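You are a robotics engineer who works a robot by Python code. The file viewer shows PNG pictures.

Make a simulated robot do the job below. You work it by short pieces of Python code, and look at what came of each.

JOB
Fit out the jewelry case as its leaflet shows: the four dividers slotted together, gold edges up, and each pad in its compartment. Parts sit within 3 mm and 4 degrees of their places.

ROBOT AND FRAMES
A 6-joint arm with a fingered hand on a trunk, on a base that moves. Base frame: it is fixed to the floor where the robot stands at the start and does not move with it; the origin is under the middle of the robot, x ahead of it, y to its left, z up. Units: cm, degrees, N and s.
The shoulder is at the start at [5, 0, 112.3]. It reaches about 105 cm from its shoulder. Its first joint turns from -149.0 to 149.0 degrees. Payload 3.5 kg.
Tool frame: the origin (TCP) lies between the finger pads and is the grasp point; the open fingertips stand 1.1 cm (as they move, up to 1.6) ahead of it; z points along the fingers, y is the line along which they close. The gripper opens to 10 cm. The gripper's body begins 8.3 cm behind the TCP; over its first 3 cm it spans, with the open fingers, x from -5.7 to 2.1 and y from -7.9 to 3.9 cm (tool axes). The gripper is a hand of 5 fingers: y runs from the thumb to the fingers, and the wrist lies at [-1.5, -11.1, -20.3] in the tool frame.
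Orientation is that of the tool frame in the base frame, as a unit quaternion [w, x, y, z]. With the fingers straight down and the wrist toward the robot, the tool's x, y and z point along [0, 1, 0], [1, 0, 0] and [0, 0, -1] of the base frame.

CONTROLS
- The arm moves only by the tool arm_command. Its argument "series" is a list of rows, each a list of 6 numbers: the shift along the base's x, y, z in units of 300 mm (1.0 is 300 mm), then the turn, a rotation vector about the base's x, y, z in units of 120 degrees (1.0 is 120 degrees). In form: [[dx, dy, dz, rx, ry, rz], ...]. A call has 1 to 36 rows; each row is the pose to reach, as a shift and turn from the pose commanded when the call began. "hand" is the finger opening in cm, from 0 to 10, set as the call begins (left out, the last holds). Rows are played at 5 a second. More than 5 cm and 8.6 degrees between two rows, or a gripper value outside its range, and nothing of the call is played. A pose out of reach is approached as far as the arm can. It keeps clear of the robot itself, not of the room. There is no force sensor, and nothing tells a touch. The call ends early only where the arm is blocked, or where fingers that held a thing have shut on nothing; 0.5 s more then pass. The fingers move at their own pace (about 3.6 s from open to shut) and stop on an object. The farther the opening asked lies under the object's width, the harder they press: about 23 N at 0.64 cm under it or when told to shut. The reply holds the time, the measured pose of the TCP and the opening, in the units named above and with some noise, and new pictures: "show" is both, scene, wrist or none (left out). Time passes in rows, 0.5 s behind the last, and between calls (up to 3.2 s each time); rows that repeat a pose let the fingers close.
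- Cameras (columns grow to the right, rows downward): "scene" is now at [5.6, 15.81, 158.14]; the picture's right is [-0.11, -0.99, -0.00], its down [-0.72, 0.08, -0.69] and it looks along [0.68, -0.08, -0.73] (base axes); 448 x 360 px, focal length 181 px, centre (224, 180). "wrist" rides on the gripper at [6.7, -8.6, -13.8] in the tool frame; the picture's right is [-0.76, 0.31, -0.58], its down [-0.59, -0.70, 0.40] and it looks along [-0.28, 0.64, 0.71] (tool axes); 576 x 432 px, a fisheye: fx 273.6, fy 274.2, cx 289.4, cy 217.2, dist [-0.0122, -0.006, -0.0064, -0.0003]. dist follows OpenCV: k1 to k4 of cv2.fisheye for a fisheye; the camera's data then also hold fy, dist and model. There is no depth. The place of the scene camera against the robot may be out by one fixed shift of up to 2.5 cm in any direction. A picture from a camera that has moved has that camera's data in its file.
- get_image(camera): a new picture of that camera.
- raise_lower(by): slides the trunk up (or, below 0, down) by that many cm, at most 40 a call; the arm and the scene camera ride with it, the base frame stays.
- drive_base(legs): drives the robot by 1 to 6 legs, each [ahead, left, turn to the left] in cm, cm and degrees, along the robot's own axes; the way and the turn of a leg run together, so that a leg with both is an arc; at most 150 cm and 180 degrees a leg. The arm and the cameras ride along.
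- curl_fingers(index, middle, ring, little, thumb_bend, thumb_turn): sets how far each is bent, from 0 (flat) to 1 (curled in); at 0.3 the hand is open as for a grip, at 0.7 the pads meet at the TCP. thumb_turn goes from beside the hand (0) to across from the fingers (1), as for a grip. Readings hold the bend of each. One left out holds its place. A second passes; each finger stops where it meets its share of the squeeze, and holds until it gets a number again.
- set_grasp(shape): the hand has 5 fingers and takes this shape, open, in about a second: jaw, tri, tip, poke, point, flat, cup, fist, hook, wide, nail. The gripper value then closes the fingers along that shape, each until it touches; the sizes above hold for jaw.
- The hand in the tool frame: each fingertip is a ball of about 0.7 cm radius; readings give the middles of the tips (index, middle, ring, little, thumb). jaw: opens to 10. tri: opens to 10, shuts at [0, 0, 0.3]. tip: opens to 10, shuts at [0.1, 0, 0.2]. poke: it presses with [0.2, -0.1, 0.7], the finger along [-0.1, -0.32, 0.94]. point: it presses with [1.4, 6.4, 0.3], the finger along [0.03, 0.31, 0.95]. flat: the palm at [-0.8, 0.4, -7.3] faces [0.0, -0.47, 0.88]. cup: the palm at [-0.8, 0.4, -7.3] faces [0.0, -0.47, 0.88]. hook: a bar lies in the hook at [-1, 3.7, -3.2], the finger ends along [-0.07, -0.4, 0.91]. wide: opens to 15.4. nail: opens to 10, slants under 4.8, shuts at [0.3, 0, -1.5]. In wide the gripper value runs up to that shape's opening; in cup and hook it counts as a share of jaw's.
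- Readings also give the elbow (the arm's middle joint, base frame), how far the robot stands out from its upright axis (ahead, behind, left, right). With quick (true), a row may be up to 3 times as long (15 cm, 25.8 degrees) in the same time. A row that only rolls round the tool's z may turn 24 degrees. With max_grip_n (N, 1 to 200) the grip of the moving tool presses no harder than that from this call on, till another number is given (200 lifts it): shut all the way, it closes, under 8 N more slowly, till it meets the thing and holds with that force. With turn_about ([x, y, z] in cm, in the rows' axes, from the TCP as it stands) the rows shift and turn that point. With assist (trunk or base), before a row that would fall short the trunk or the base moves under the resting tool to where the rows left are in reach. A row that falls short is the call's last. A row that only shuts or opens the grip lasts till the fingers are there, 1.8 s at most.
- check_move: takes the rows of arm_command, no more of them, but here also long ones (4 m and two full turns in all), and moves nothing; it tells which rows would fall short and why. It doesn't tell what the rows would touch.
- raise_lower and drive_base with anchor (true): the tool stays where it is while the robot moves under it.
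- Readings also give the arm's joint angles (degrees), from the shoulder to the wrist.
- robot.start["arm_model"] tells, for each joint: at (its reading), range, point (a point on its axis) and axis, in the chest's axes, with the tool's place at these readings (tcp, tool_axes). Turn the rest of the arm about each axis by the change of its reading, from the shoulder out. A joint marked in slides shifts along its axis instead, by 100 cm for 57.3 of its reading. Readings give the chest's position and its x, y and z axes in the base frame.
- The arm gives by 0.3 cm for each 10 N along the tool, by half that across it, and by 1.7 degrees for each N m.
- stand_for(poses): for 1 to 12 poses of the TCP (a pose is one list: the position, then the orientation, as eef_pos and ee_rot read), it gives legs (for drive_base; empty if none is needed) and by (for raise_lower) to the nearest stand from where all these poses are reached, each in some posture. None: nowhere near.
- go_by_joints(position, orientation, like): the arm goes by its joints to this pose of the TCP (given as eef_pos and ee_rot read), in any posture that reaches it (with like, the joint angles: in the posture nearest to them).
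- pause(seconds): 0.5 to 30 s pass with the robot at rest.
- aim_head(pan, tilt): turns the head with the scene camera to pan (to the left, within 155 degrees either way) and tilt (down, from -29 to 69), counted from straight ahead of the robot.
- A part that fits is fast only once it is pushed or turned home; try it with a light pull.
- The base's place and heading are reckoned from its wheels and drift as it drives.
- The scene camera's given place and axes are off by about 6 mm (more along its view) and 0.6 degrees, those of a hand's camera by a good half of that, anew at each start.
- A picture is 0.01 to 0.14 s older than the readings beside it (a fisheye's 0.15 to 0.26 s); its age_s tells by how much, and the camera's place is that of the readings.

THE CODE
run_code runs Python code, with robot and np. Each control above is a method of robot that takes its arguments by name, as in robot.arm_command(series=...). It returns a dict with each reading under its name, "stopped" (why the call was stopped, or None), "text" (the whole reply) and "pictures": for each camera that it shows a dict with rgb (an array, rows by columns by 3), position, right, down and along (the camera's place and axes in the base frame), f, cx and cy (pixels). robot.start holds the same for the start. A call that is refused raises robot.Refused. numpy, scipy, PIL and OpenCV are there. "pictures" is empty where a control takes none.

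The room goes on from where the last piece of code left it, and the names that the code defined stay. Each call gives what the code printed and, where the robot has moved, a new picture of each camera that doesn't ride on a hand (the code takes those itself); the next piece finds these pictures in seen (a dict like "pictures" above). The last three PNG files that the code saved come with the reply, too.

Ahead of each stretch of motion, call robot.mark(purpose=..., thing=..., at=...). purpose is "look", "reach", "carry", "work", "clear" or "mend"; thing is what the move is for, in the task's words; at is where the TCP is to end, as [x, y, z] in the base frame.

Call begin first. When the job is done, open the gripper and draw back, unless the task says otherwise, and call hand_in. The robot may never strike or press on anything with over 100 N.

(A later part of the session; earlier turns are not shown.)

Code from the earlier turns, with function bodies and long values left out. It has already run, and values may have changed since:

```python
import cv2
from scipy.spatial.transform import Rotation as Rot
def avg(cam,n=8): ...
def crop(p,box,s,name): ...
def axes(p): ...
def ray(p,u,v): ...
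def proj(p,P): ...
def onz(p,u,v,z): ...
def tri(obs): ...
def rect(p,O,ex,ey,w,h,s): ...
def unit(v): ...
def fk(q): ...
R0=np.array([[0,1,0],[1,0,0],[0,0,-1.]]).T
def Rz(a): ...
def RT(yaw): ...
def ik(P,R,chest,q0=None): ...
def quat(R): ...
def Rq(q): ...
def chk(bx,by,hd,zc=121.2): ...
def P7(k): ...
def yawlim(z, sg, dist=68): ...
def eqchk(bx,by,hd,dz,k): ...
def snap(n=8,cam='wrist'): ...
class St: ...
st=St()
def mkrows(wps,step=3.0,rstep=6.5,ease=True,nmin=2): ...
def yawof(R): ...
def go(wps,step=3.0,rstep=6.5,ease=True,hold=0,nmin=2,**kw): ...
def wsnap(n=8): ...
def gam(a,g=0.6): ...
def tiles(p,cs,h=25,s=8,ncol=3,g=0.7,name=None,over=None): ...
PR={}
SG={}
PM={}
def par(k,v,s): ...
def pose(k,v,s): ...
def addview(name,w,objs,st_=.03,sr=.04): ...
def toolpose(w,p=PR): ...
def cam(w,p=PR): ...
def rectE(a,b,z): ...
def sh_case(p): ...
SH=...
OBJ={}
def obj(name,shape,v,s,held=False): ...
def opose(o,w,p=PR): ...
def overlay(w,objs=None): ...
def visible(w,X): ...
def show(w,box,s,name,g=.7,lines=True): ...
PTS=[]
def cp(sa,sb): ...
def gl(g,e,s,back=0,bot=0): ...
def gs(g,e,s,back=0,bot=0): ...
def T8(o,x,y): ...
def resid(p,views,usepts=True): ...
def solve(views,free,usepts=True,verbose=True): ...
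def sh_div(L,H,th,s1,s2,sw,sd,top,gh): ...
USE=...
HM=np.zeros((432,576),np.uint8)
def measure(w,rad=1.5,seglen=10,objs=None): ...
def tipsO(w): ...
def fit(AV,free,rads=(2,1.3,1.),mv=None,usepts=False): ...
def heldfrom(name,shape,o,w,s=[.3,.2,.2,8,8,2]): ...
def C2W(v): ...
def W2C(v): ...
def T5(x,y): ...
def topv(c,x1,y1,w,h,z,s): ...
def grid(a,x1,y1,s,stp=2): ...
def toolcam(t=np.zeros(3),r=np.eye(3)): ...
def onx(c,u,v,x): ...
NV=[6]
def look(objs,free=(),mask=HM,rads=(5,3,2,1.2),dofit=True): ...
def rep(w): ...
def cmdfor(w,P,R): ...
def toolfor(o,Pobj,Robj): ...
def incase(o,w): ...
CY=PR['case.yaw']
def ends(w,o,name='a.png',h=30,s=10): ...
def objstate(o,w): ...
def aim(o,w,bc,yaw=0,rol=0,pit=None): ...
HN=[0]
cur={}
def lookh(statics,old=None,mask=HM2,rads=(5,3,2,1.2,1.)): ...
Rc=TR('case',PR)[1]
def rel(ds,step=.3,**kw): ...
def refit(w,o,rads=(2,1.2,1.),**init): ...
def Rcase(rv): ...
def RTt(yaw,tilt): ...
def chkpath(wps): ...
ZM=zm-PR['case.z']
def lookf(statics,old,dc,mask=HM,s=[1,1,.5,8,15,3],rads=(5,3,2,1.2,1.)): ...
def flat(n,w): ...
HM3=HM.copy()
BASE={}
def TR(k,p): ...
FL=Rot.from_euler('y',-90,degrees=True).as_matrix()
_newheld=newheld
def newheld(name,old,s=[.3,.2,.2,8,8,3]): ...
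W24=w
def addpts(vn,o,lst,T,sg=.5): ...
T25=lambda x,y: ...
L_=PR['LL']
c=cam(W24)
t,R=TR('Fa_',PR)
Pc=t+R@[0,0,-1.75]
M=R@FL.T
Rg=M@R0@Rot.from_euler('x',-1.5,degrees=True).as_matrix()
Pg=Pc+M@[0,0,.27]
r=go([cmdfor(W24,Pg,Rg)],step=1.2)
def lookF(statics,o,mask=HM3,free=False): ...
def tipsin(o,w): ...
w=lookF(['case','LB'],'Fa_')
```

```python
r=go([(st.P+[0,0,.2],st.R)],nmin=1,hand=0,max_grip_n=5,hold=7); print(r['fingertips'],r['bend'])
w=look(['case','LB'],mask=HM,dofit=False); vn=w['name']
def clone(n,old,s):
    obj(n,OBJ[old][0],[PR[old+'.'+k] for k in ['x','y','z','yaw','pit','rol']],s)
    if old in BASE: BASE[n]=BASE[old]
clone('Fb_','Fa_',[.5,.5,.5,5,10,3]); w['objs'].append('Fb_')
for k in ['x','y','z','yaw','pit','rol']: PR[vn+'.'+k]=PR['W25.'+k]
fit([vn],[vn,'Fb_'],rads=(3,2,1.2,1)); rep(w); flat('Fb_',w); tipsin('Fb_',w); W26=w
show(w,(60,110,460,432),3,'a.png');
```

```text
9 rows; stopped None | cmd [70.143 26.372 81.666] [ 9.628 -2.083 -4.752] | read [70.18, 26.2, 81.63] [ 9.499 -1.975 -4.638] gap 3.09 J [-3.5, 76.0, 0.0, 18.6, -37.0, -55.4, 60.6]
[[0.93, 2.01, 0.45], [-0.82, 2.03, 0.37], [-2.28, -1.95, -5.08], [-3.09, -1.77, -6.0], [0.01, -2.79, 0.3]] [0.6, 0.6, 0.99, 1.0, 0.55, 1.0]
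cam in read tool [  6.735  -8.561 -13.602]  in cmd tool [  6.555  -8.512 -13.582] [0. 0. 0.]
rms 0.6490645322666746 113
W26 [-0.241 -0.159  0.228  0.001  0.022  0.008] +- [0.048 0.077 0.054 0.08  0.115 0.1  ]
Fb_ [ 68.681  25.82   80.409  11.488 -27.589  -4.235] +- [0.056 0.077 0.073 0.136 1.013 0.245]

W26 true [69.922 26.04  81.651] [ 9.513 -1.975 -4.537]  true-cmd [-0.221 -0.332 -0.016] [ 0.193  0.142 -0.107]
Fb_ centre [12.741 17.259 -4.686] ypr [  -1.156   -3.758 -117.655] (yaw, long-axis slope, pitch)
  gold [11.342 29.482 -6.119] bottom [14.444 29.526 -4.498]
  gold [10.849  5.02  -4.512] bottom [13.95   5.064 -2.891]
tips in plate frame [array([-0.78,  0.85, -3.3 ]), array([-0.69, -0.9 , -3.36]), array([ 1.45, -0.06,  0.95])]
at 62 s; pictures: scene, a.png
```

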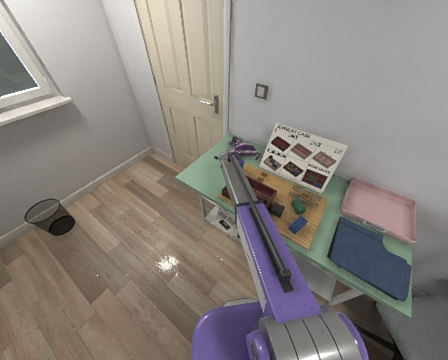

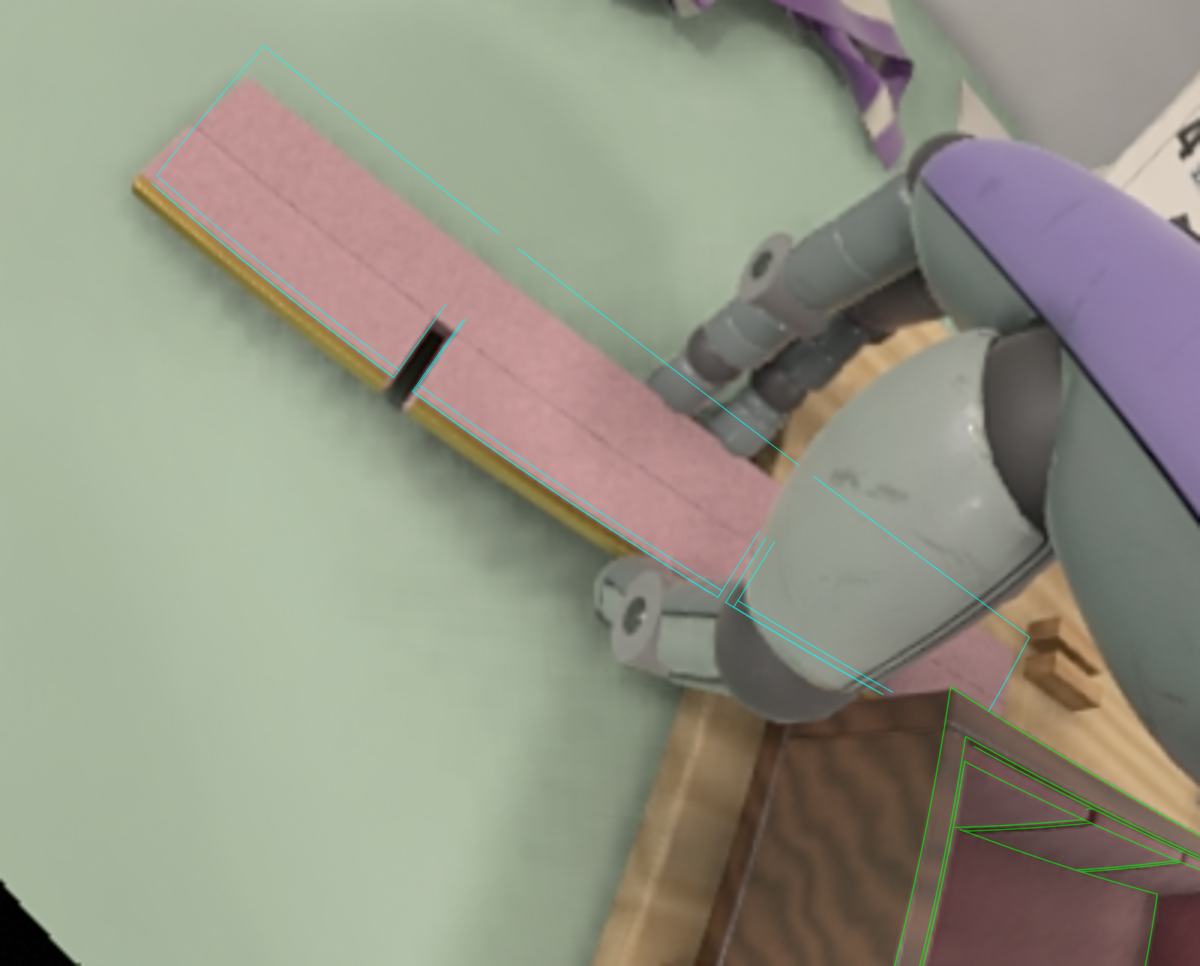

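```python
clone('Fb_','Fa_',[.3,.3,.2,3,3,3]); PR['Fb_.x']-=.35
fit(['W26'],['W26','Fb_'],rads=(2.5,1.5,1)); flat('Fb_',W26); tipsin('Fb_',W26)
def heldfrom(name,shape,o,w,s=[.3,.2,.2,8,8,2],base=None):
    t,R=opose(o,w); P,Rt=toolpose(w); M=Rt@R0.T
    if base is not None: BASE[name]=base; R=R@base.T
    obj(name,shape,[*(M.T@(t-P)),*Rot.from_matrix(M.T@R).as_euler('ZYX',degrees=True)],s,held=True); print(name,[round(float(PR[k]),3) for k in PR if k.startswith(name+'.')])
heldfrom('Fc_','L','Fb_',W26,base=FL)
r=rel([(0.1,0,.4),(.5,0,1.3)],step=.35); print(r['fingertips'])
cur.update(o='Fc_',w=W26); w=lookh(['case','LB'],mask=HM,rads=(3,2,1.2,1)); tipsin(cur['o'],w)
show(w,(60,110,460,432),3,'a.png');
```

```text
rms 0.8555339069890682 149
W26 [-0.227 -0.179  0.214 -0.013  0.017 -0.003] +- [0.046 0.073 0.052 0.079 0.115 0.098]
Fb_ [67.914 25.768 81.245  9.21  -1.54  -4.489] +- [0.048 0.072 0.056 0.108 0.324 0.133]

Fb_ centre [12.176 17.284 -4.614] ypr [ -1.591  -4.493 -91.546] (yaw, long-axis slope, pitch)
  gold [10.761 29.563 -5.417] bottom [14.259 29.473 -5.323]
  gold [10.083  5.127 -3.496] bottom [13.58   5.038 -3.402]
tips in plate frame [array([-0.1 ,  0.84, -4.06]), array([-0.02, -0.91, -4.08]), array([ 0.01, -0.1 ,  0.74])]
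Fc_ [-2.048, 0.111, -0.313, -0.254, 0.46, 0.05]
4 rows; stopped None | cmd [70.635 26.465 82.966] [ 9.628 -2.083 -4.752] | read [70.54, 26.32, 82.91] [ 9.497 -1.988 -4.477] gap 3.11 J [-3.2, 77.0, 0.0, 18.7, -36.5, -56.1, 59.6]
[[0.93, 2.01, 0.45], [-0.82, 2.03, 0.37], [-2.3, -1.98, -5.27], [-3.23, -1.82, -6.06], [0.01, -2.79, 0.3]]
cam in read tool [  6.758  -8.411 -13.739]  in cmd tool [  6.588  -8.491 -13.724] [0. 0. 0.]
W27 true [70.34  26.201 82.923] [ 9.517 -1.843 -4.459]  true-cmd [-0.295 -0.264 -0.043] [ 0.249  0.286 -0.101]
rms 0.8403118770919866 in hand [-2.072  0.113 -0.292 -0.252  0.612  0.506] tips [[0.93, 2.01, 0.45], [-0.82, 2.03, 0.37], [0.01, -2.79, 0.3]]
in case: top centre [10.833 17.436 -3.35 ] ypr [ 106.126  -85.857 -107.631] bottom ends [14.658 29.581 -4.118] [13.996  5.114 -2.429]
tips in plate frame [array([-0.12,  0.83, -4.08]), array([-0.03, -0.92, -4.11]), array([-0.01, -0.11,  0.72])]
at 63 s; pictures: scene, a.png
```

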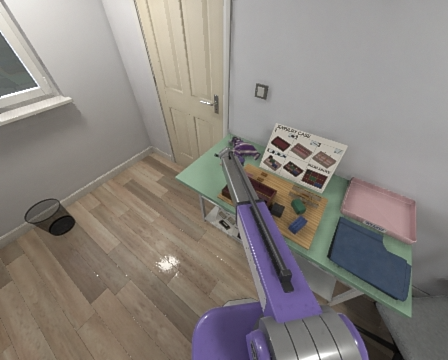

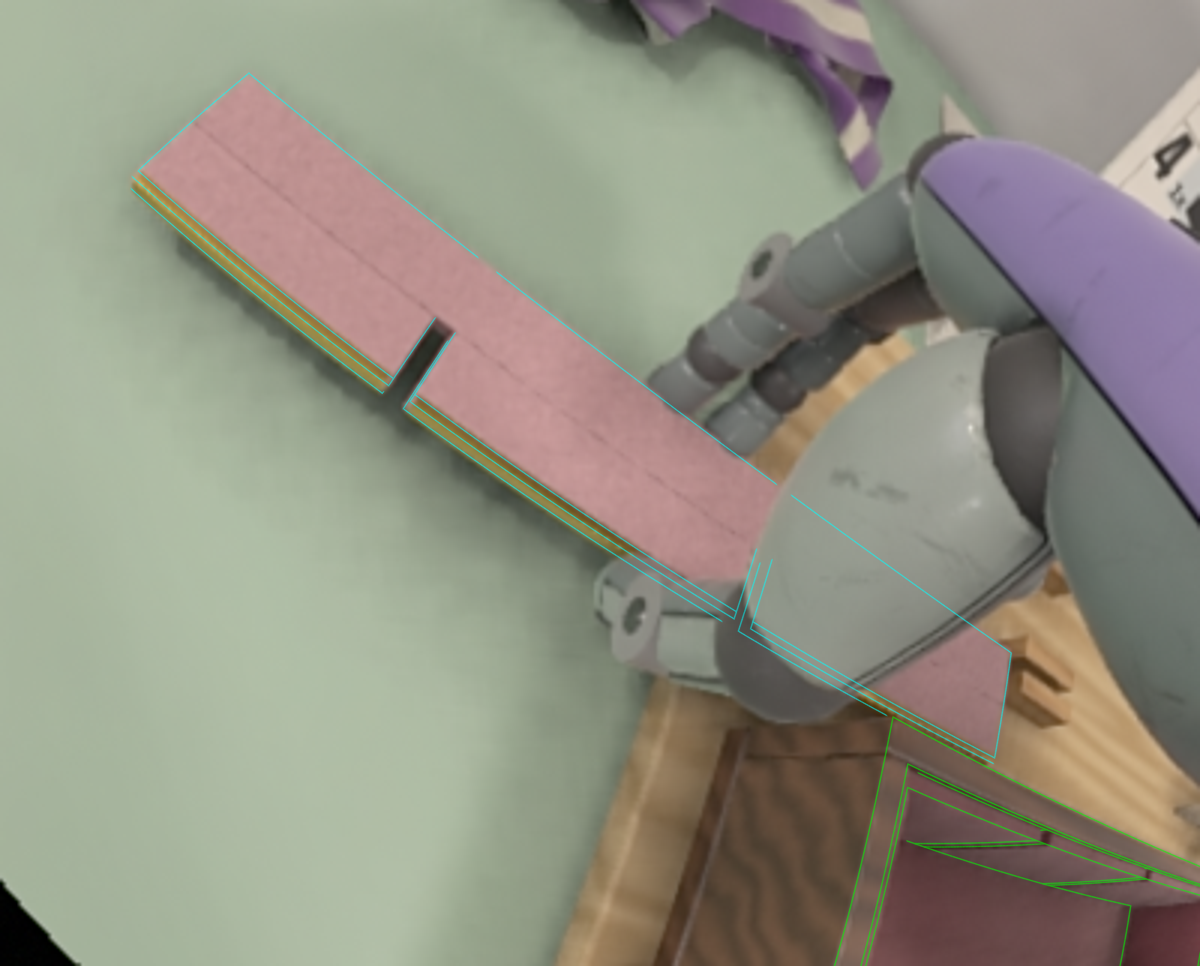

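```python
Ro=Rc@Rz(90)@FL
Pt,Rt=toolfor(cur['o'],C2W([-1.3,5.25,.2+.7]),Ro); print(W2C(Pt),yawof(Rt))
robot.mark(purpose='mend',thing='fallen long divider',at=list(map(float,Pt-[0,0,.7])))
r=go([(st.P+Rc@[.2,0,3],RT(CY)@np.eye(3)),(C2W([12.5,16.6,2.3]),RT(CY+1)),(C2W([5,11,2.8]),RT(CY+45)),(Pt+[0,0,1.0],RT(CY+86)),(Pt,Rt)],step=1.4,rstep=6); print(r['fingertips'])
w=lookh(['case','LB'],mask=HM,rads=(4,2,1.2,1)); tipsin(cur['o'],w); flat(cur['o'],w)
show(w,(0,60,480,432),2.5,'a.png');
```

```text
[-1.199  7.319  1.215] [100.937  -0.615  -0.507]
21 rows; stopped None | cmd [58.345 13.777 87.121] [100.937  -0.615  -0.507] | read [58.42, 13.63, 87.11] [100.672  -0.642  -0.52 ] gap 3.1 J [10.1, 77.8, 0.0, 10.0, 36.3, -61.1, -72.2]
[[0.93, 2.01, 0.45], [-0.82, 2.03, 0.37], [-2.3, -1.98, -5.27], [-3.23, -1.82, -6.06], [0.09, -2.7, 0.35]]
cam in read tool [  6.508  -8.632 -13.667]  in cmd tool [  6.505  -8.766 -13.652] [0. 0. 0.]
W28 true [58.747 13.583 86.917] [100.58   -0.225   0.287]  true-cmd [ 0.402 -0.194 -0.203] [-0.531  0.708 -0.351]
rms 0.904744524468236 in hand [-1.98   0.18  -0.333 -0.918  0.201  0.378] tips [[0.93, 2.01, 0.45], [-0.82, 2.03, 0.37], [0.09, -2.7, 0.35]]
in case: top centre [-1.024  5.076  0.672] ypr [ -2.279 -89.332  91.261] bottom ends [-13.227   8.789   0.816] [11.302  8.353  0.53 ]
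tips in plate frame [array([-0.11,  0.81, -3.98]), array([-0.02, -0.94, -4.03]), array([-0.02, -0.1 ,  0.72])]
H14_ centre [-0.993  6.825  0.673] ypr [ 88.983   0.668 -90.015] (yaw, long-axis slope, pitch)
  gold [-13.279   5.293   1.02 ] bottom [-13.217   8.793   1.021]
  gold [11.235  4.858  0.734] bottom [11.297  8.357  0.735]
at 68 s; pictures: scene, a.png
```

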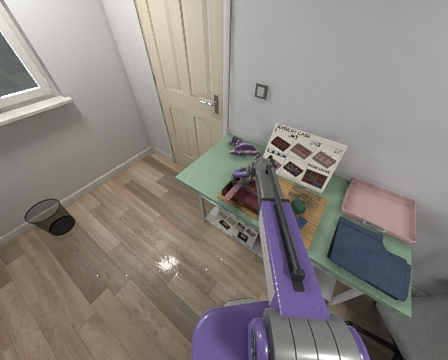

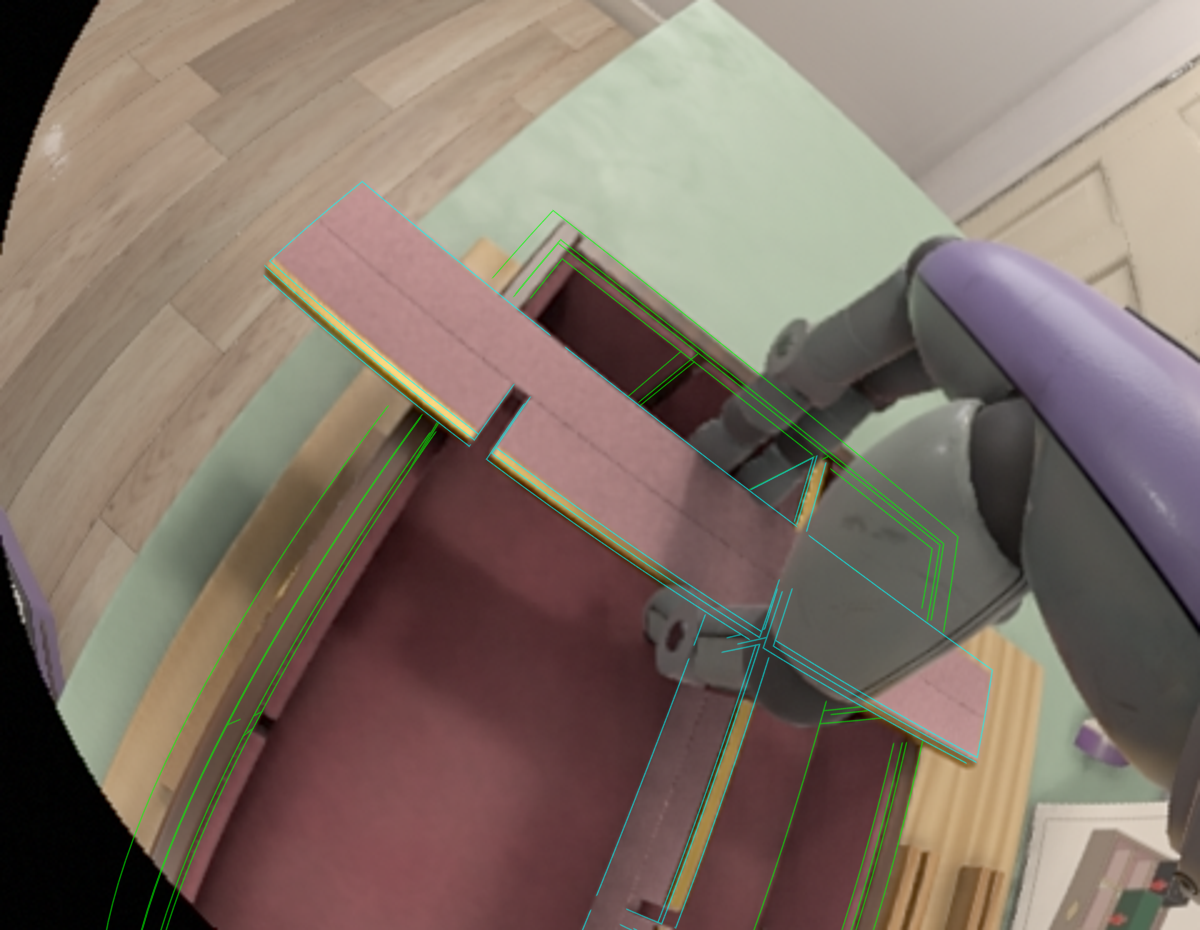

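```python
K6=['x','y','z','yaw','pit','rol']
obj('LB','L',[*C2W([2.25,-.05,-.2]),CY,0,0],[.05,.15,.03,.3,1,.1])
def samples(w,o):
    c=cam(w); k=OBJ[o][0]; E,_=SH[k](PR); t,R=opose(o,w); mask=w.get('mask',HM); out=[]
    ids=set()
    for e0,e1,ch in USE[k]:
        if e0=='far': ids|={e1,e1+15}
        else: ids|={e0} if e1 is None or ch=='red' else {e0,e1}
    for e in ids:
        q=proj(c,t+np.linspace(*E[e],10)@R.T); Lp=np.linalg.norm(np.diff(q,axis=0),axis=1).sum()
        if Lp<5: continue
        n=int(Lp/(6 if Lp>45 else 2))+2; Xl=np.linspace(*E[e],n+2)[1:-1]; X=t+Xl@R.T; q=proj(c,X); d=np.gradient(q,axis=0); d/=np.linalg.norm(d,axis=1,keepdims=True)
        ok=visible(w,X)&(q>8).all(1)&(q[:,0]<567)&(q[:,1]<423); qi=np.clip(q.astype(int),0,[575,431]); ok&=mask[qi[:,1],qi[:,0]]==0
        out.append(np.c_[Xl,X,-d[:,1],d[:,0]][ok])
    return np.vstack(out)
def gradim(w,s):
    I=cv2.GaussianBlur((255*(np.clip(w['f32'],0,255)/255)**.7).astype(np.float32),(0,0),s); return cv2.Sobel(I,-1,1,0)/8,cv2.Sobel(I,-1,0,1)/8
def gscore(G,q,n):
    q=(q-.5).astype(np.float32); gx=cv2.remap(G[0],q[...,0],q[...,1],cv2.INTER_LINEAR); gy=cv2.remap(G[1],q[...,0],q[...,1],cv2.INTER_LINEAR)
    g=np.linalg.norm(gx*n[None,:,0,None]+gy*n[None,:,1,None],axis=-1); return np.sqrt(np.minimum(g,30)).mean(1)
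rng=np.random.default_rng(0)
def cem(w,X,n,ctr,sig,inv):
    c=cam(w); mu=np.zeros(6); C=np.diag(np.array(sig)**2)
    for it,s in enumerate((1.6,1.6,1.3,1.3,1,1,.7,.7)):
        G=gradim(w,s); Z=rng.multivariate_normal(mu,C,1500 if it<2 else 500); M=Rot.from_rotvec(Z[:,3:],degrees=True).as_matrix()
        Y=(np.einsum('kji,knj->kni',M,X[None]-ctr-Z[:,None,:3]) if inv else np.einsum('kij,nj->kni',M,X-ctr)+Z[:,None,:3])+ctr
        sc=gscore(G,proj(c,Y),n)-.004*((Z/sig)**2).sum(1); b=Z[np.argsort(-sc)[:25]]; mu=b[:10].mean(0); C=np.cov(b.T)*1.2+np.diag((np.array(sig)*.03)**2)
    return mu[:3],Rot.from_rotvec(mu[3:],degrees=True).as_matrix()
def setpose(o,t,R):
    if o in BASE: R=R@BASE[o].T
    for k,v in zip(K6,[*t,*Rot.from_matrix(R).as_euler('ZYX',degrees=True)]): PR[o+'.'+k]=float(v)
def coarse_view(w,statics):
    S=np.vstack([samples(w,o) for o in statics]); d,M=cem(w,S[:,3:6],S[:,6:],toolpose(w)[0],[.22,.22,.18,.2,.2,.35],True); t,R=TR(w['name'],PR); setpose(w['name'],t+d,M@R)
def coarse_obj(w,o,sig=[.12,.12,.12,1.5,1.5,1.5]):
    S=samples(w,o); t,R=opose(o,w); ctr=t+R@[0,0,-1.5]; d,M=cem(w,S[:,3:6],S[:,6:],ctr,sig,False); t=ctr+d+M@(t-ctr); R=M@R
    if OBJ[o][1]: P,Rt=toolpose(w); N=Rt@R0.T; t=N.T@(t-P); R=N.T@R
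    y0=PR[o+'.yaw']; setpose(o,t,R); PR[o+'.yaw']+=360*round((y0-PR[o+'.yaw'])/360)
def fitview(w,statics,o=None,sig=[.12,.12,.12,1.5,1.5,1.5]):
    vn=w['name']; setpose(vn,np.zeros(3),np.eye(3)); coarse_view(w,statics)
    if o: coarse_obj(w,o,sig)
    for rad in (1.6,1.2,1.): measure(w,rad); solve([vn],[vn]+([o] if o else []),verbose=False)
    rep(w); print('TCP in case',W2C(toolpose(w)[0]),'rms',np.sqrt(np.mean(resid(PR,[vn])**2)))
    if o: print(o,np.array([PR[o+'.'+k] for k in K6]))
def see(statics,old=None,mask=HM,sig=[.12,.12,.12,1.5,1.5,1.5],s=[.5,.5,.5,8,8,4]):
    NV[0]+=1; w=wsnap(); vn='W%d'%NV[0]; w['mask']=mask; n=None
    if old:
        HN[0]+=1; n='H%d_'%HN[0]; obj(n,OBJ[old][0],[PR[old+'.'+k] for k in K6],s,held=OBJ[old][1])
        if old in BASE: BASE[n]=BASE[old]
        cur['o']=n
    addview(vn,w,list(statics)+([n] if n else []),.25,.3); cur['w']=w; fitview(w,statics,n,sig); return w
fitview(w,['case','LB'],cur['o']); flat(cur['o'],w); show(w,(0,60,480,432),2.5,'a.png');
```

```text
W28 true [58.461 13.343 87.471] [100.561  -0.613   1.277]  true-cmd [ 0.116 -0.434  0.351] [-0.335  1.752 -0.357]
TCP in case [-1.165  6.871  1.566] rms 0.9323834072239517
H14_ [-2.043  0.19  -0.358 -1.429 -0.471  0.365]
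H14_ centre [-1.32   6.581  1.223] ypr [ 88.472   1.656 -91.046] (yaw, long-axis slope, pitch)
  gold [-13.612   5.155   1.75 ] bottom [-13.517   8.653   1.814]
  gold [10.889  4.502  1.042] bottom [10.984  8.     1.106]
at 68 s; pictures: a.png
```

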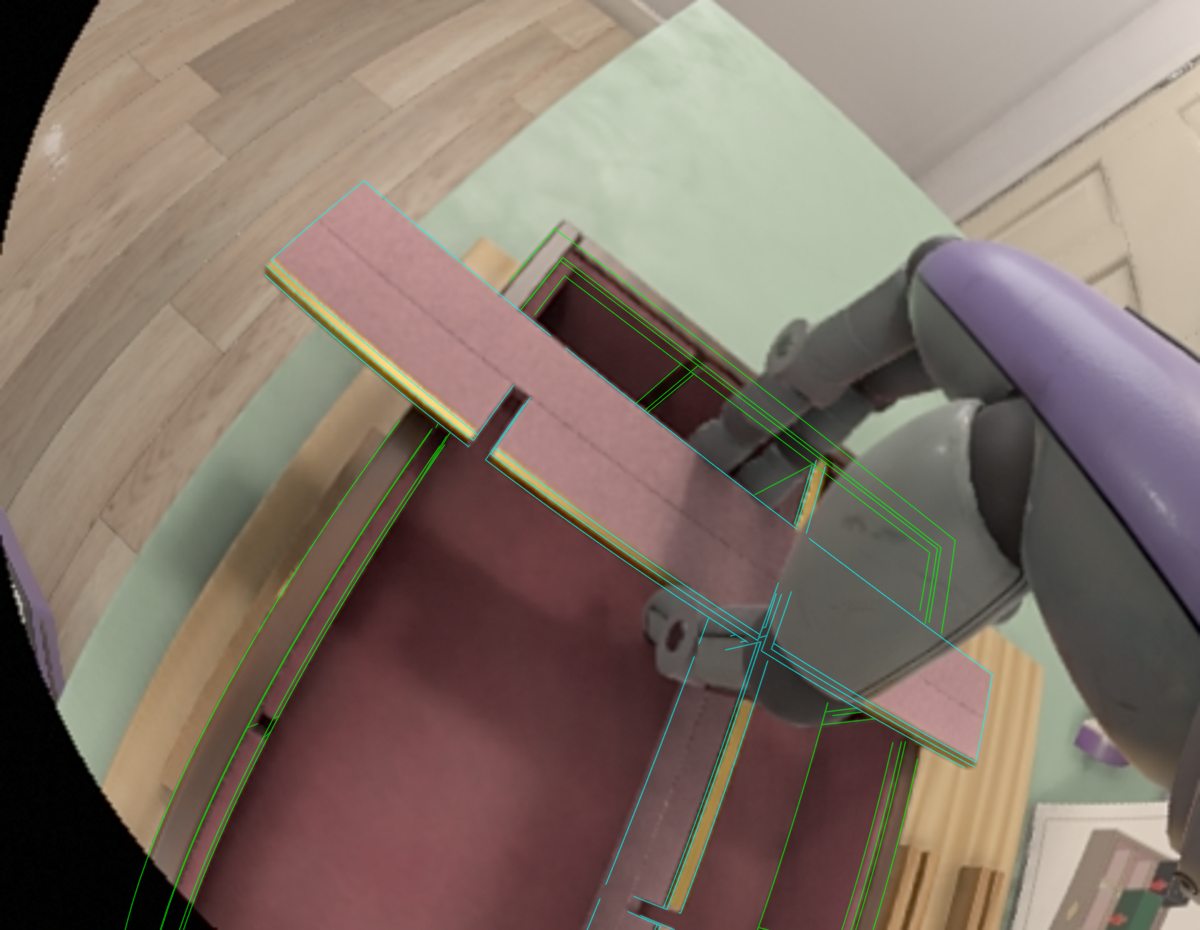

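```python
W28=w; setpose('W28',np.zeros(3),np.eye(3)); show(w,(0,60,480,432),2.5,'a.png');
coarse_view(w,['case']); rep(w); show(w,(0,60,480,432),2.5,'b.png');
```

```text
W28 true [58.365 13.372 87.115] [100.381  -0.34   -0.434]  true-cmd [ 0.02  -0.405 -0.006] [-0.284  0.021 -0.556]
at 68 s; pictures: a.png, b.png
```

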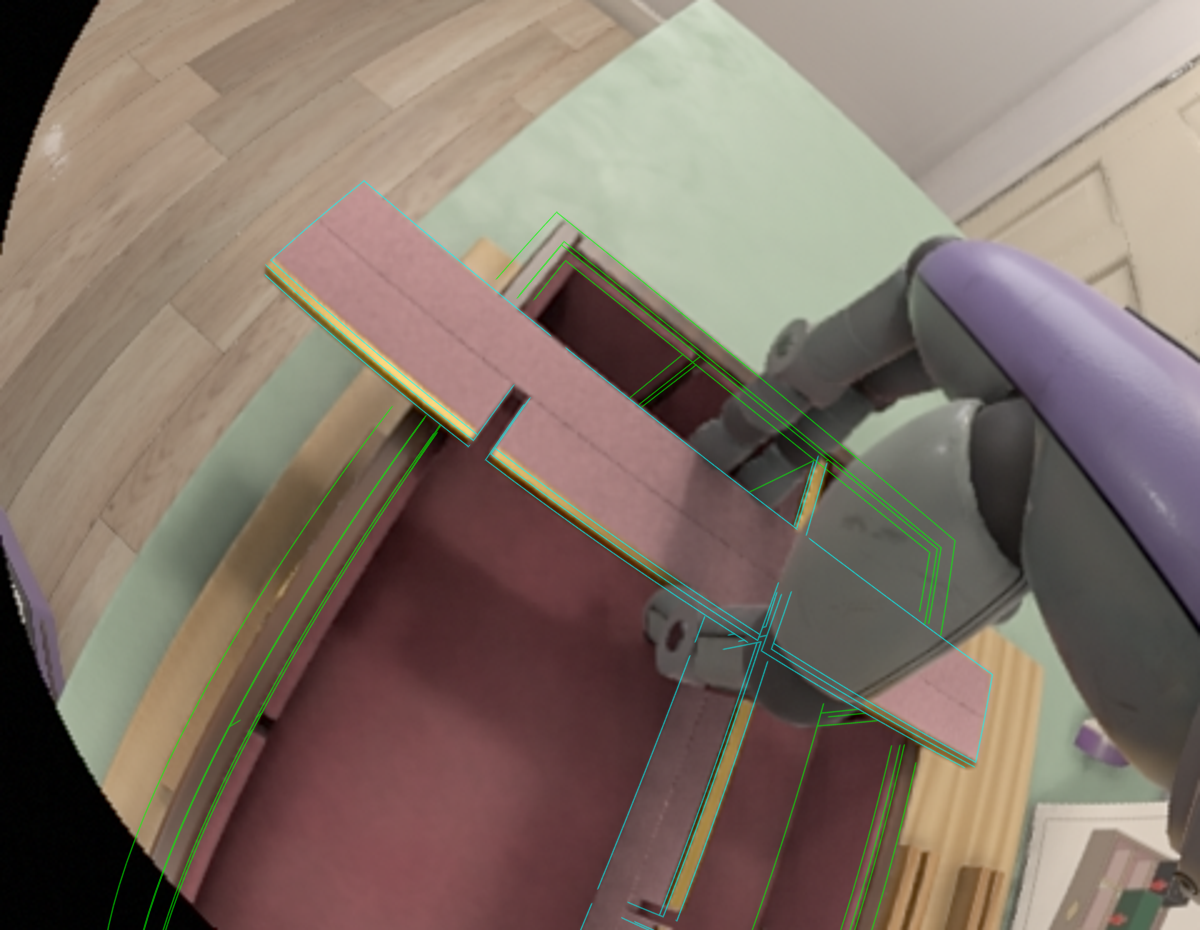

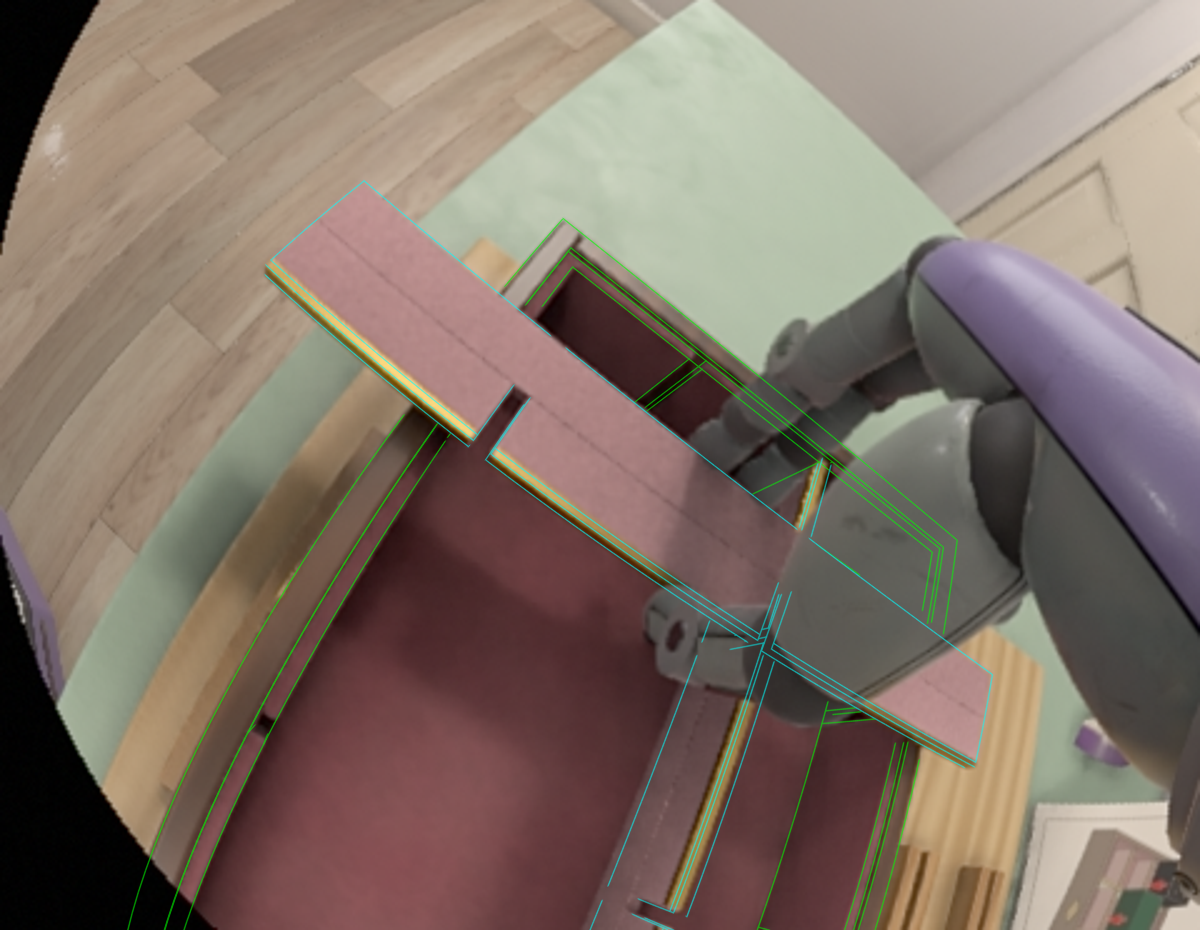

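```python
obj('LB','L',[*C2W([2.1,-.05,-.2]),CY,0,0],[.2,.15,.03,.3,1,.1])
fit(['W28'],['W28','LB',cur['o']],rads=(1.5,1.2,1)); rep(W28); flat(cur['o'],W28); incase('LB',W28)
t,R=opose(cur['o'],W28); hz=W2C(t+R@[0,0,-1.75])[2]; print(hz)
r=rel([(0,0,-(hz-.22))],step=.25)
r=go([(st.P,st.R)],nmin=1,hold=3,hand=5.4)
w=W28; obj('Fd_','L',[0]*6,[.5,.5,.02,5,.1,.1]); BASE['Fd_']=FL; setpose('Fd_',t-[0,0,hz-.205],R); PR['Fd_.pit']=PR['Fd_.rol']=0; PR['Fd_.z']=PR['case.z']+.205
for k in K6: PM['Fd_.'+k]=PR['Fd_.'+k]
w=see(['case','LB'],'Fd_',mask=HM3,sig=[.2,.2,.01,.1,.1,1.5],s=[.5,.5,.02,5,.1,.1]); flat(cur['o'],w); show(w,(0,60,480,432),2.5,'a.png');
```

```text
rms 0.9267070661526672 219
LB [62.869  7.177 85.704 10.557 -0.246  0.01 ] +- [0.03  0.031 0.03  0.2   0.574 0.099]
H14_ [-2.044  0.19  -0.356 -1.431 -0.453  0.364] +- [0.015 0.006 0.029 0.06  0.331 0.102]
W28 [-0.278 -0.223  0.133 -0.239 -0.18   0.008] +- [0.009 0.029 0.021 0.044 0.138 0.216]

W28 true [58.362 13.345 87.096] [100.524  -0.568  -0.633]  true-cmd [ 0.017 -0.431 -0.024] [-0.023 -0.133 -0.414]
H14_ centre [-1.406  6.602  0.844] ypr [ 88.414  -0.256 -91.032] (yaw, long-axis slope, pitch)
  gold [-13.71    5.188   0.963] bottom [-13.614   8.686   1.026]
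  gold [10.8    4.509  1.072] bottom [10.897  8.008  1.135]
in case: top centre [ 2.024 -0.006 -0.2  ] ypr [-0.122 -0.247  0.004] bottom ends [ 2.066 12.262 -3.696] [  2.013 -12.272  -3.698]
0.8441302589071512
3 rows; stopped None | cmd [58.345 13.777 86.497] [100.937  -0.615  -0.507] | read [58.45, 13.68, 86.58] [100.672  -0.642  -0.52 ] gap 3.08 J [10.0, 77.3, 0.0, 10.0, 36.5, -60.6, -72.4]
4 rows; stopped None | cmd [58.345 13.777 86.497] [100.937  -0.615  -0.507] | read [58.3, 13.69, 86.46] [100.672  -0.642  -0.52 ] gap 5.41 J [10.0, 77.3, 0.0, 10.0, 36.5, -60.6, -72.3]
cam in read tool [  6.566  -8.68  -13.858]  in cmd tool [  6.671  -8.732 -13.818] [0. 0. 0.]
W29 true [58.4   13.4   86.368] [100.589  -0.439  -0.685]  true-cmd [ 0.056 -0.377 -0.128] [-0.14  -0.208 -0.35 ]
TCP in case [-1.214  6.938  0.463] rms 0.9115498286220475
H15_ [58.588 11.408 86.127 99.366 -0.062 -0.033]
H15_ centre [-1.359  6.695  0.224] ypr [ 88.686  -0.034 -90.056] (yaw, long-axis slope, pitch)
  gold [-13.656   5.227   0.42 ] bottom [-13.576   8.726   0.423]
  gold [10.858  4.664  0.434] bottom [10.938  8.163  0.438]
at 71 s; pictures: scene, a.png
```

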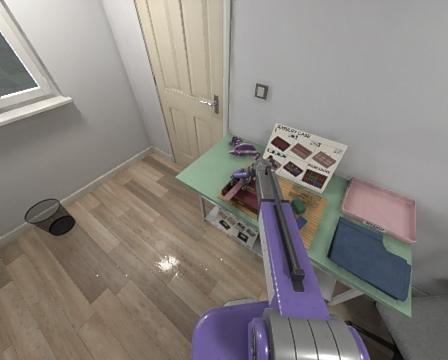

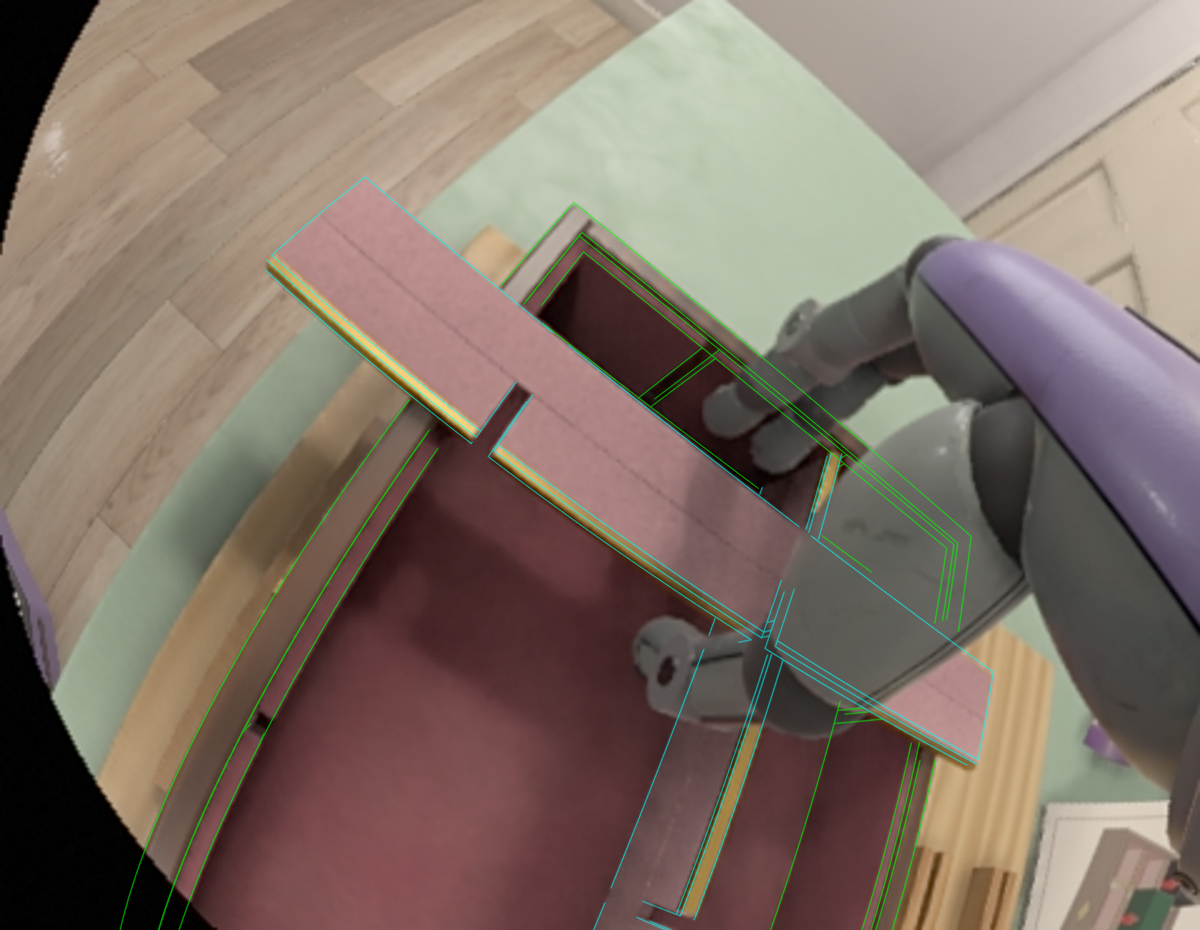

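```python
FR=cur['o']; W29=w
robot.mark(purpose='mend',thing='fallen long divider',at=list(map(float,C2W([-1.35,6.2,.2]))))
r=go([(st.P+[0,0,2.5],st.R),(C2W([-1.2,6,5]),RT(CY+75)),(C2W([-1.2,4,6]),RTt(CY+20,8)),(C2W([-1.2,3,6]),RTt(CY-30,28))],step=1.6,rstep=8)
r=go([(C2W([-1.3,2,5.5]),RTt(CY-70,58)),(C2W([-1.35,1.8,4.2]),RTt(CY-90.5,80))],step=1.6,rstep=7.5,hand=2.6)
w=see(['case','LB',FR]); tipsin(FR,w); show(w,(0,0,576,432),2,'a.png');
```

```text
19 rows; stopped None | cmd [59.144  9.532 91.905] [-19.32  28.    -0.  ] | read [59.09, 9.57, 91.88] [-19.518  28.046  -0.176] gap 5.41 J [4.4, 84.7, 0.0, 10.1, -8.4, -81.4, 68.1]
12 rows; stopped None | cmd [59.219  8.325 90.105] [-79.82  80.     0.  ] | read [59.25, 8.18, 89.97] [-80.144  80.148  -0.407] gap 2.55 J [19.1, 73.4, 0.0, 5.7, 45.3, -62.5, 94.9]
cam in read tool [  6.737  -8.88  -13.612]  in cmd tool [  6.771  -8.68  -13.747] [0. 0. 0.]
W30 true [59.219  8.14  90.269] [-80.202  79.349  -0.662]  true-cmd [ 0.    -0.185  0.164] [-0.662  0.004  0.269]
TCP in case [-1.384  1.618  4.364] rms 0.9813260790834122
tips in plate frame [array([ 2.02, -0.91,  3.29]), array([2.16, 0.82, 3.3 ]), array([ 6.19, -0.12,  2.66])]
at 78 s; pictures: scene, a.png
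```

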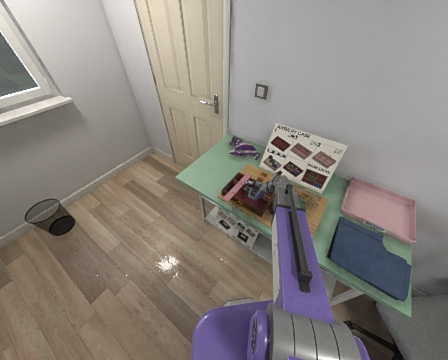

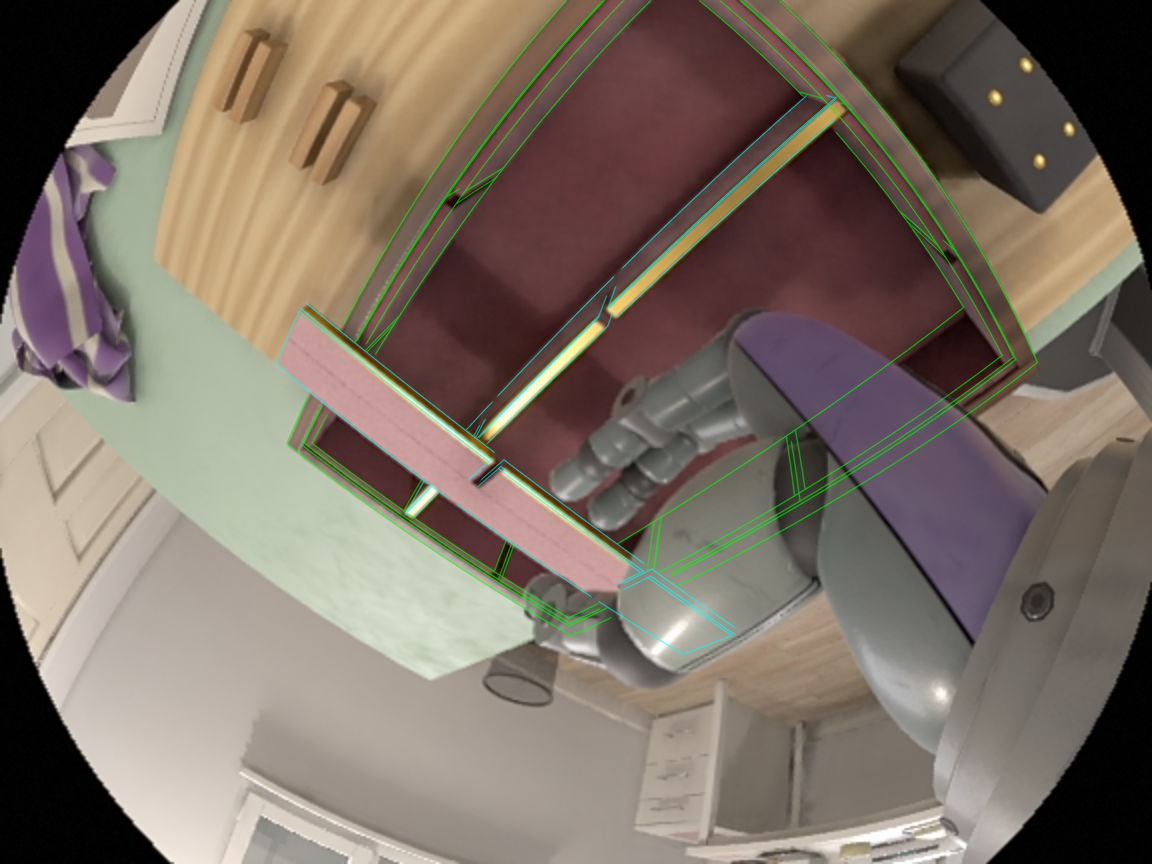

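```python
W30=w; Rg=RTt(CY-91,80)
r=go([cmdfor(W30,C2W([-1.4,2.7,1.5]),Rg),cmdfor(W30,C2W([-1.4,3.5,.3]),Rg),cmdfor(W30,C2W([-1.37,6.15,.2]),Rg)],step=.9); print(r['fingertips'])
w=see(['case','LB',FR]); tipsin(FR,w); show(w,(60,60,540,400),2.4,'a.png');
```

```text
10 rows; stopped None | cmd [58.393 12.781 85.941] [-79.865  80.65    0.734] | read [58.41, 12.34, 86.32] [-81.107  79.261  -0.229] gap 2.55 J [14.8, 70.7, 0.0, 7.3, 44.9, -57.2, 97.4]
[[0.82, 2.08, 0.41], [-0.95, 1.72, 0.26], [-2.3, -1.67, -4.09], [-3.38, -1.58, -4.82], [0.03, -2.13, 0.27]]
cam in read tool [  6.871  -8.712 -13.713]  in cmd tool [  6.787  -9.321 -14.023] [0. 0. 0.]
W31 true [58.387 11.888 86.444] [-78.947  80.017   1.821]  true-cmd [-0.006 -0.893  0.503] [-0.59  -0.296 -0.153]
TCP in case [-1.507  5.455  0.539] rms 1.0025808071349973
tips in plate frame [array([-1.8 , -0.71, -0.55]), array([-1.43,  1.06, -0.47]), array([ 2.37,  0.1 , -1.14])]
at 81 s; pictures: scene, a.png
```

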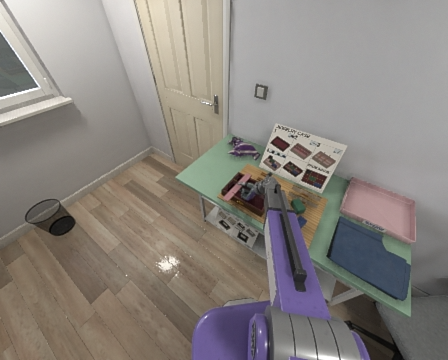

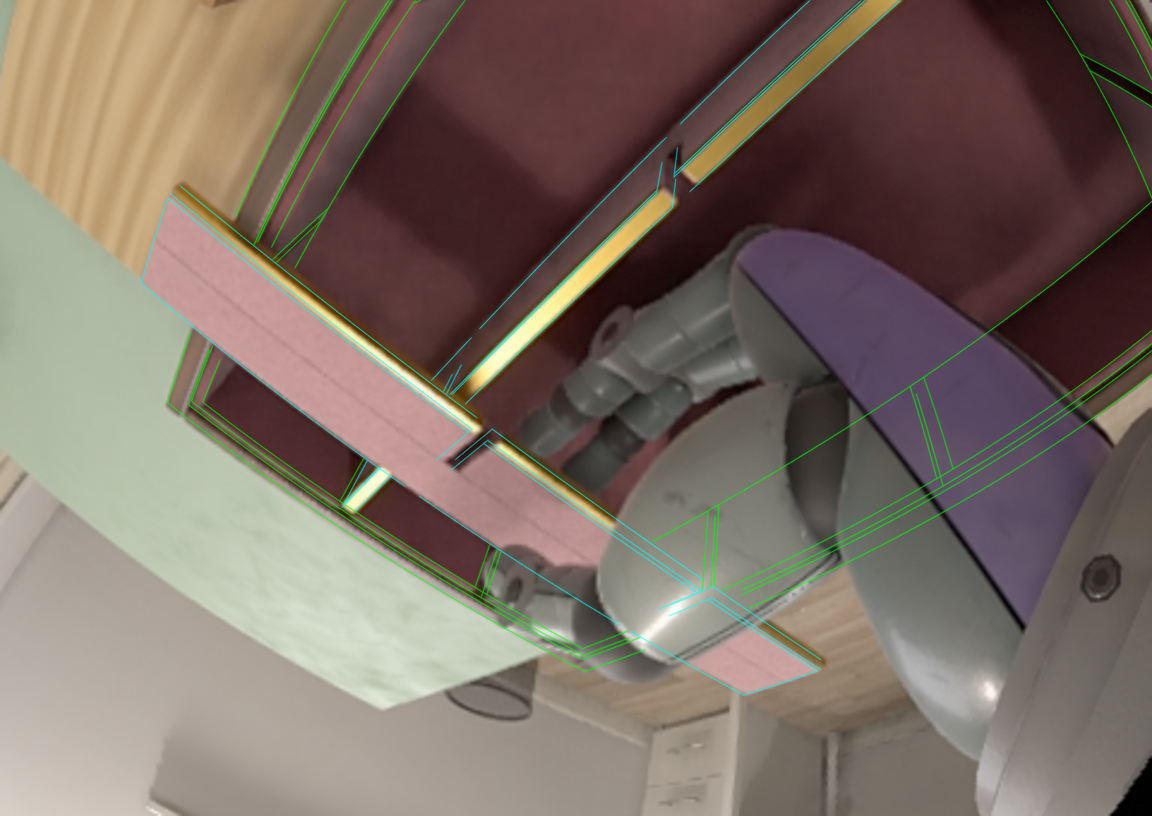

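```python
Rg=RTt(CY-91,72)
r=go([cmdfor(W30,C2W([-1.37,5.8,.4]),RTt(CY-91,77)),cmdfor(W30,C2W([-1.37,6.15,.3]),Rg)],step=.5,rstep=2.5,ease=False); print(r['fingertips'])
w=see(['case','LB'],FR,sig=[.1,.1,.01,.1,.1,.5],s=[.5,.5,.02,5,.1,.1]); FR=cur['o']; tipsin(FR,w); flat(FR,w); show(w,(60,60,540,400),2.4,'a.png');
```

```text
4 rows; stopped None | cmd [58.393 12.781 86.041] [-80.072  72.651   0.522] | read [58.36, 12.81, 86.17] [-80.185  72.114   0.621] gap 2.77 J [12.7, 72.7, 0.0, 7.5, 35.7, -58.6, 104.9]
[[0.82, 2.08, 0.41], [-0.88, 2.27, 0.42], [-2.3, -1.67, -4.09], [-3.38, -1.58, -4.82], [0.03, -2.13, 0.27]]
cam in read tool [  6.67   -8.596 -13.699]  in cmd tool [  6.598  -8.854 -13.648] [0. 0. 0.]
W32 true [58.21  12.949 86.423] [-80.421  72.064   0.122]  true-cmd [-0.183  0.168  0.382] [-0.599  0.02   0.032]
TCP in case [-1.485  6.531  0.517] rms 0.8544954889943541
H16_ [58.301 11.753 86.169 99.145 -0.131  0.277]
tips in plate frame [array([-1.85, -0.93, -0.95]), array([-2.04,  0.77, -0.89]), array([ 2.19, -0.11, -2.11])]
H16_ centre [-1.57   7.087  0.268] ypr [ 88.466   0.276 -90.126] (yaw, long-axis slope, pitch)
  gold [-13.872   5.666   0.528] bottom [-13.778   9.164   0.535]
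  gold [10.639  5.009  0.41 ] bottom [10.733  8.508  0.418]
at 82 s; pictures: scene, a.png
```

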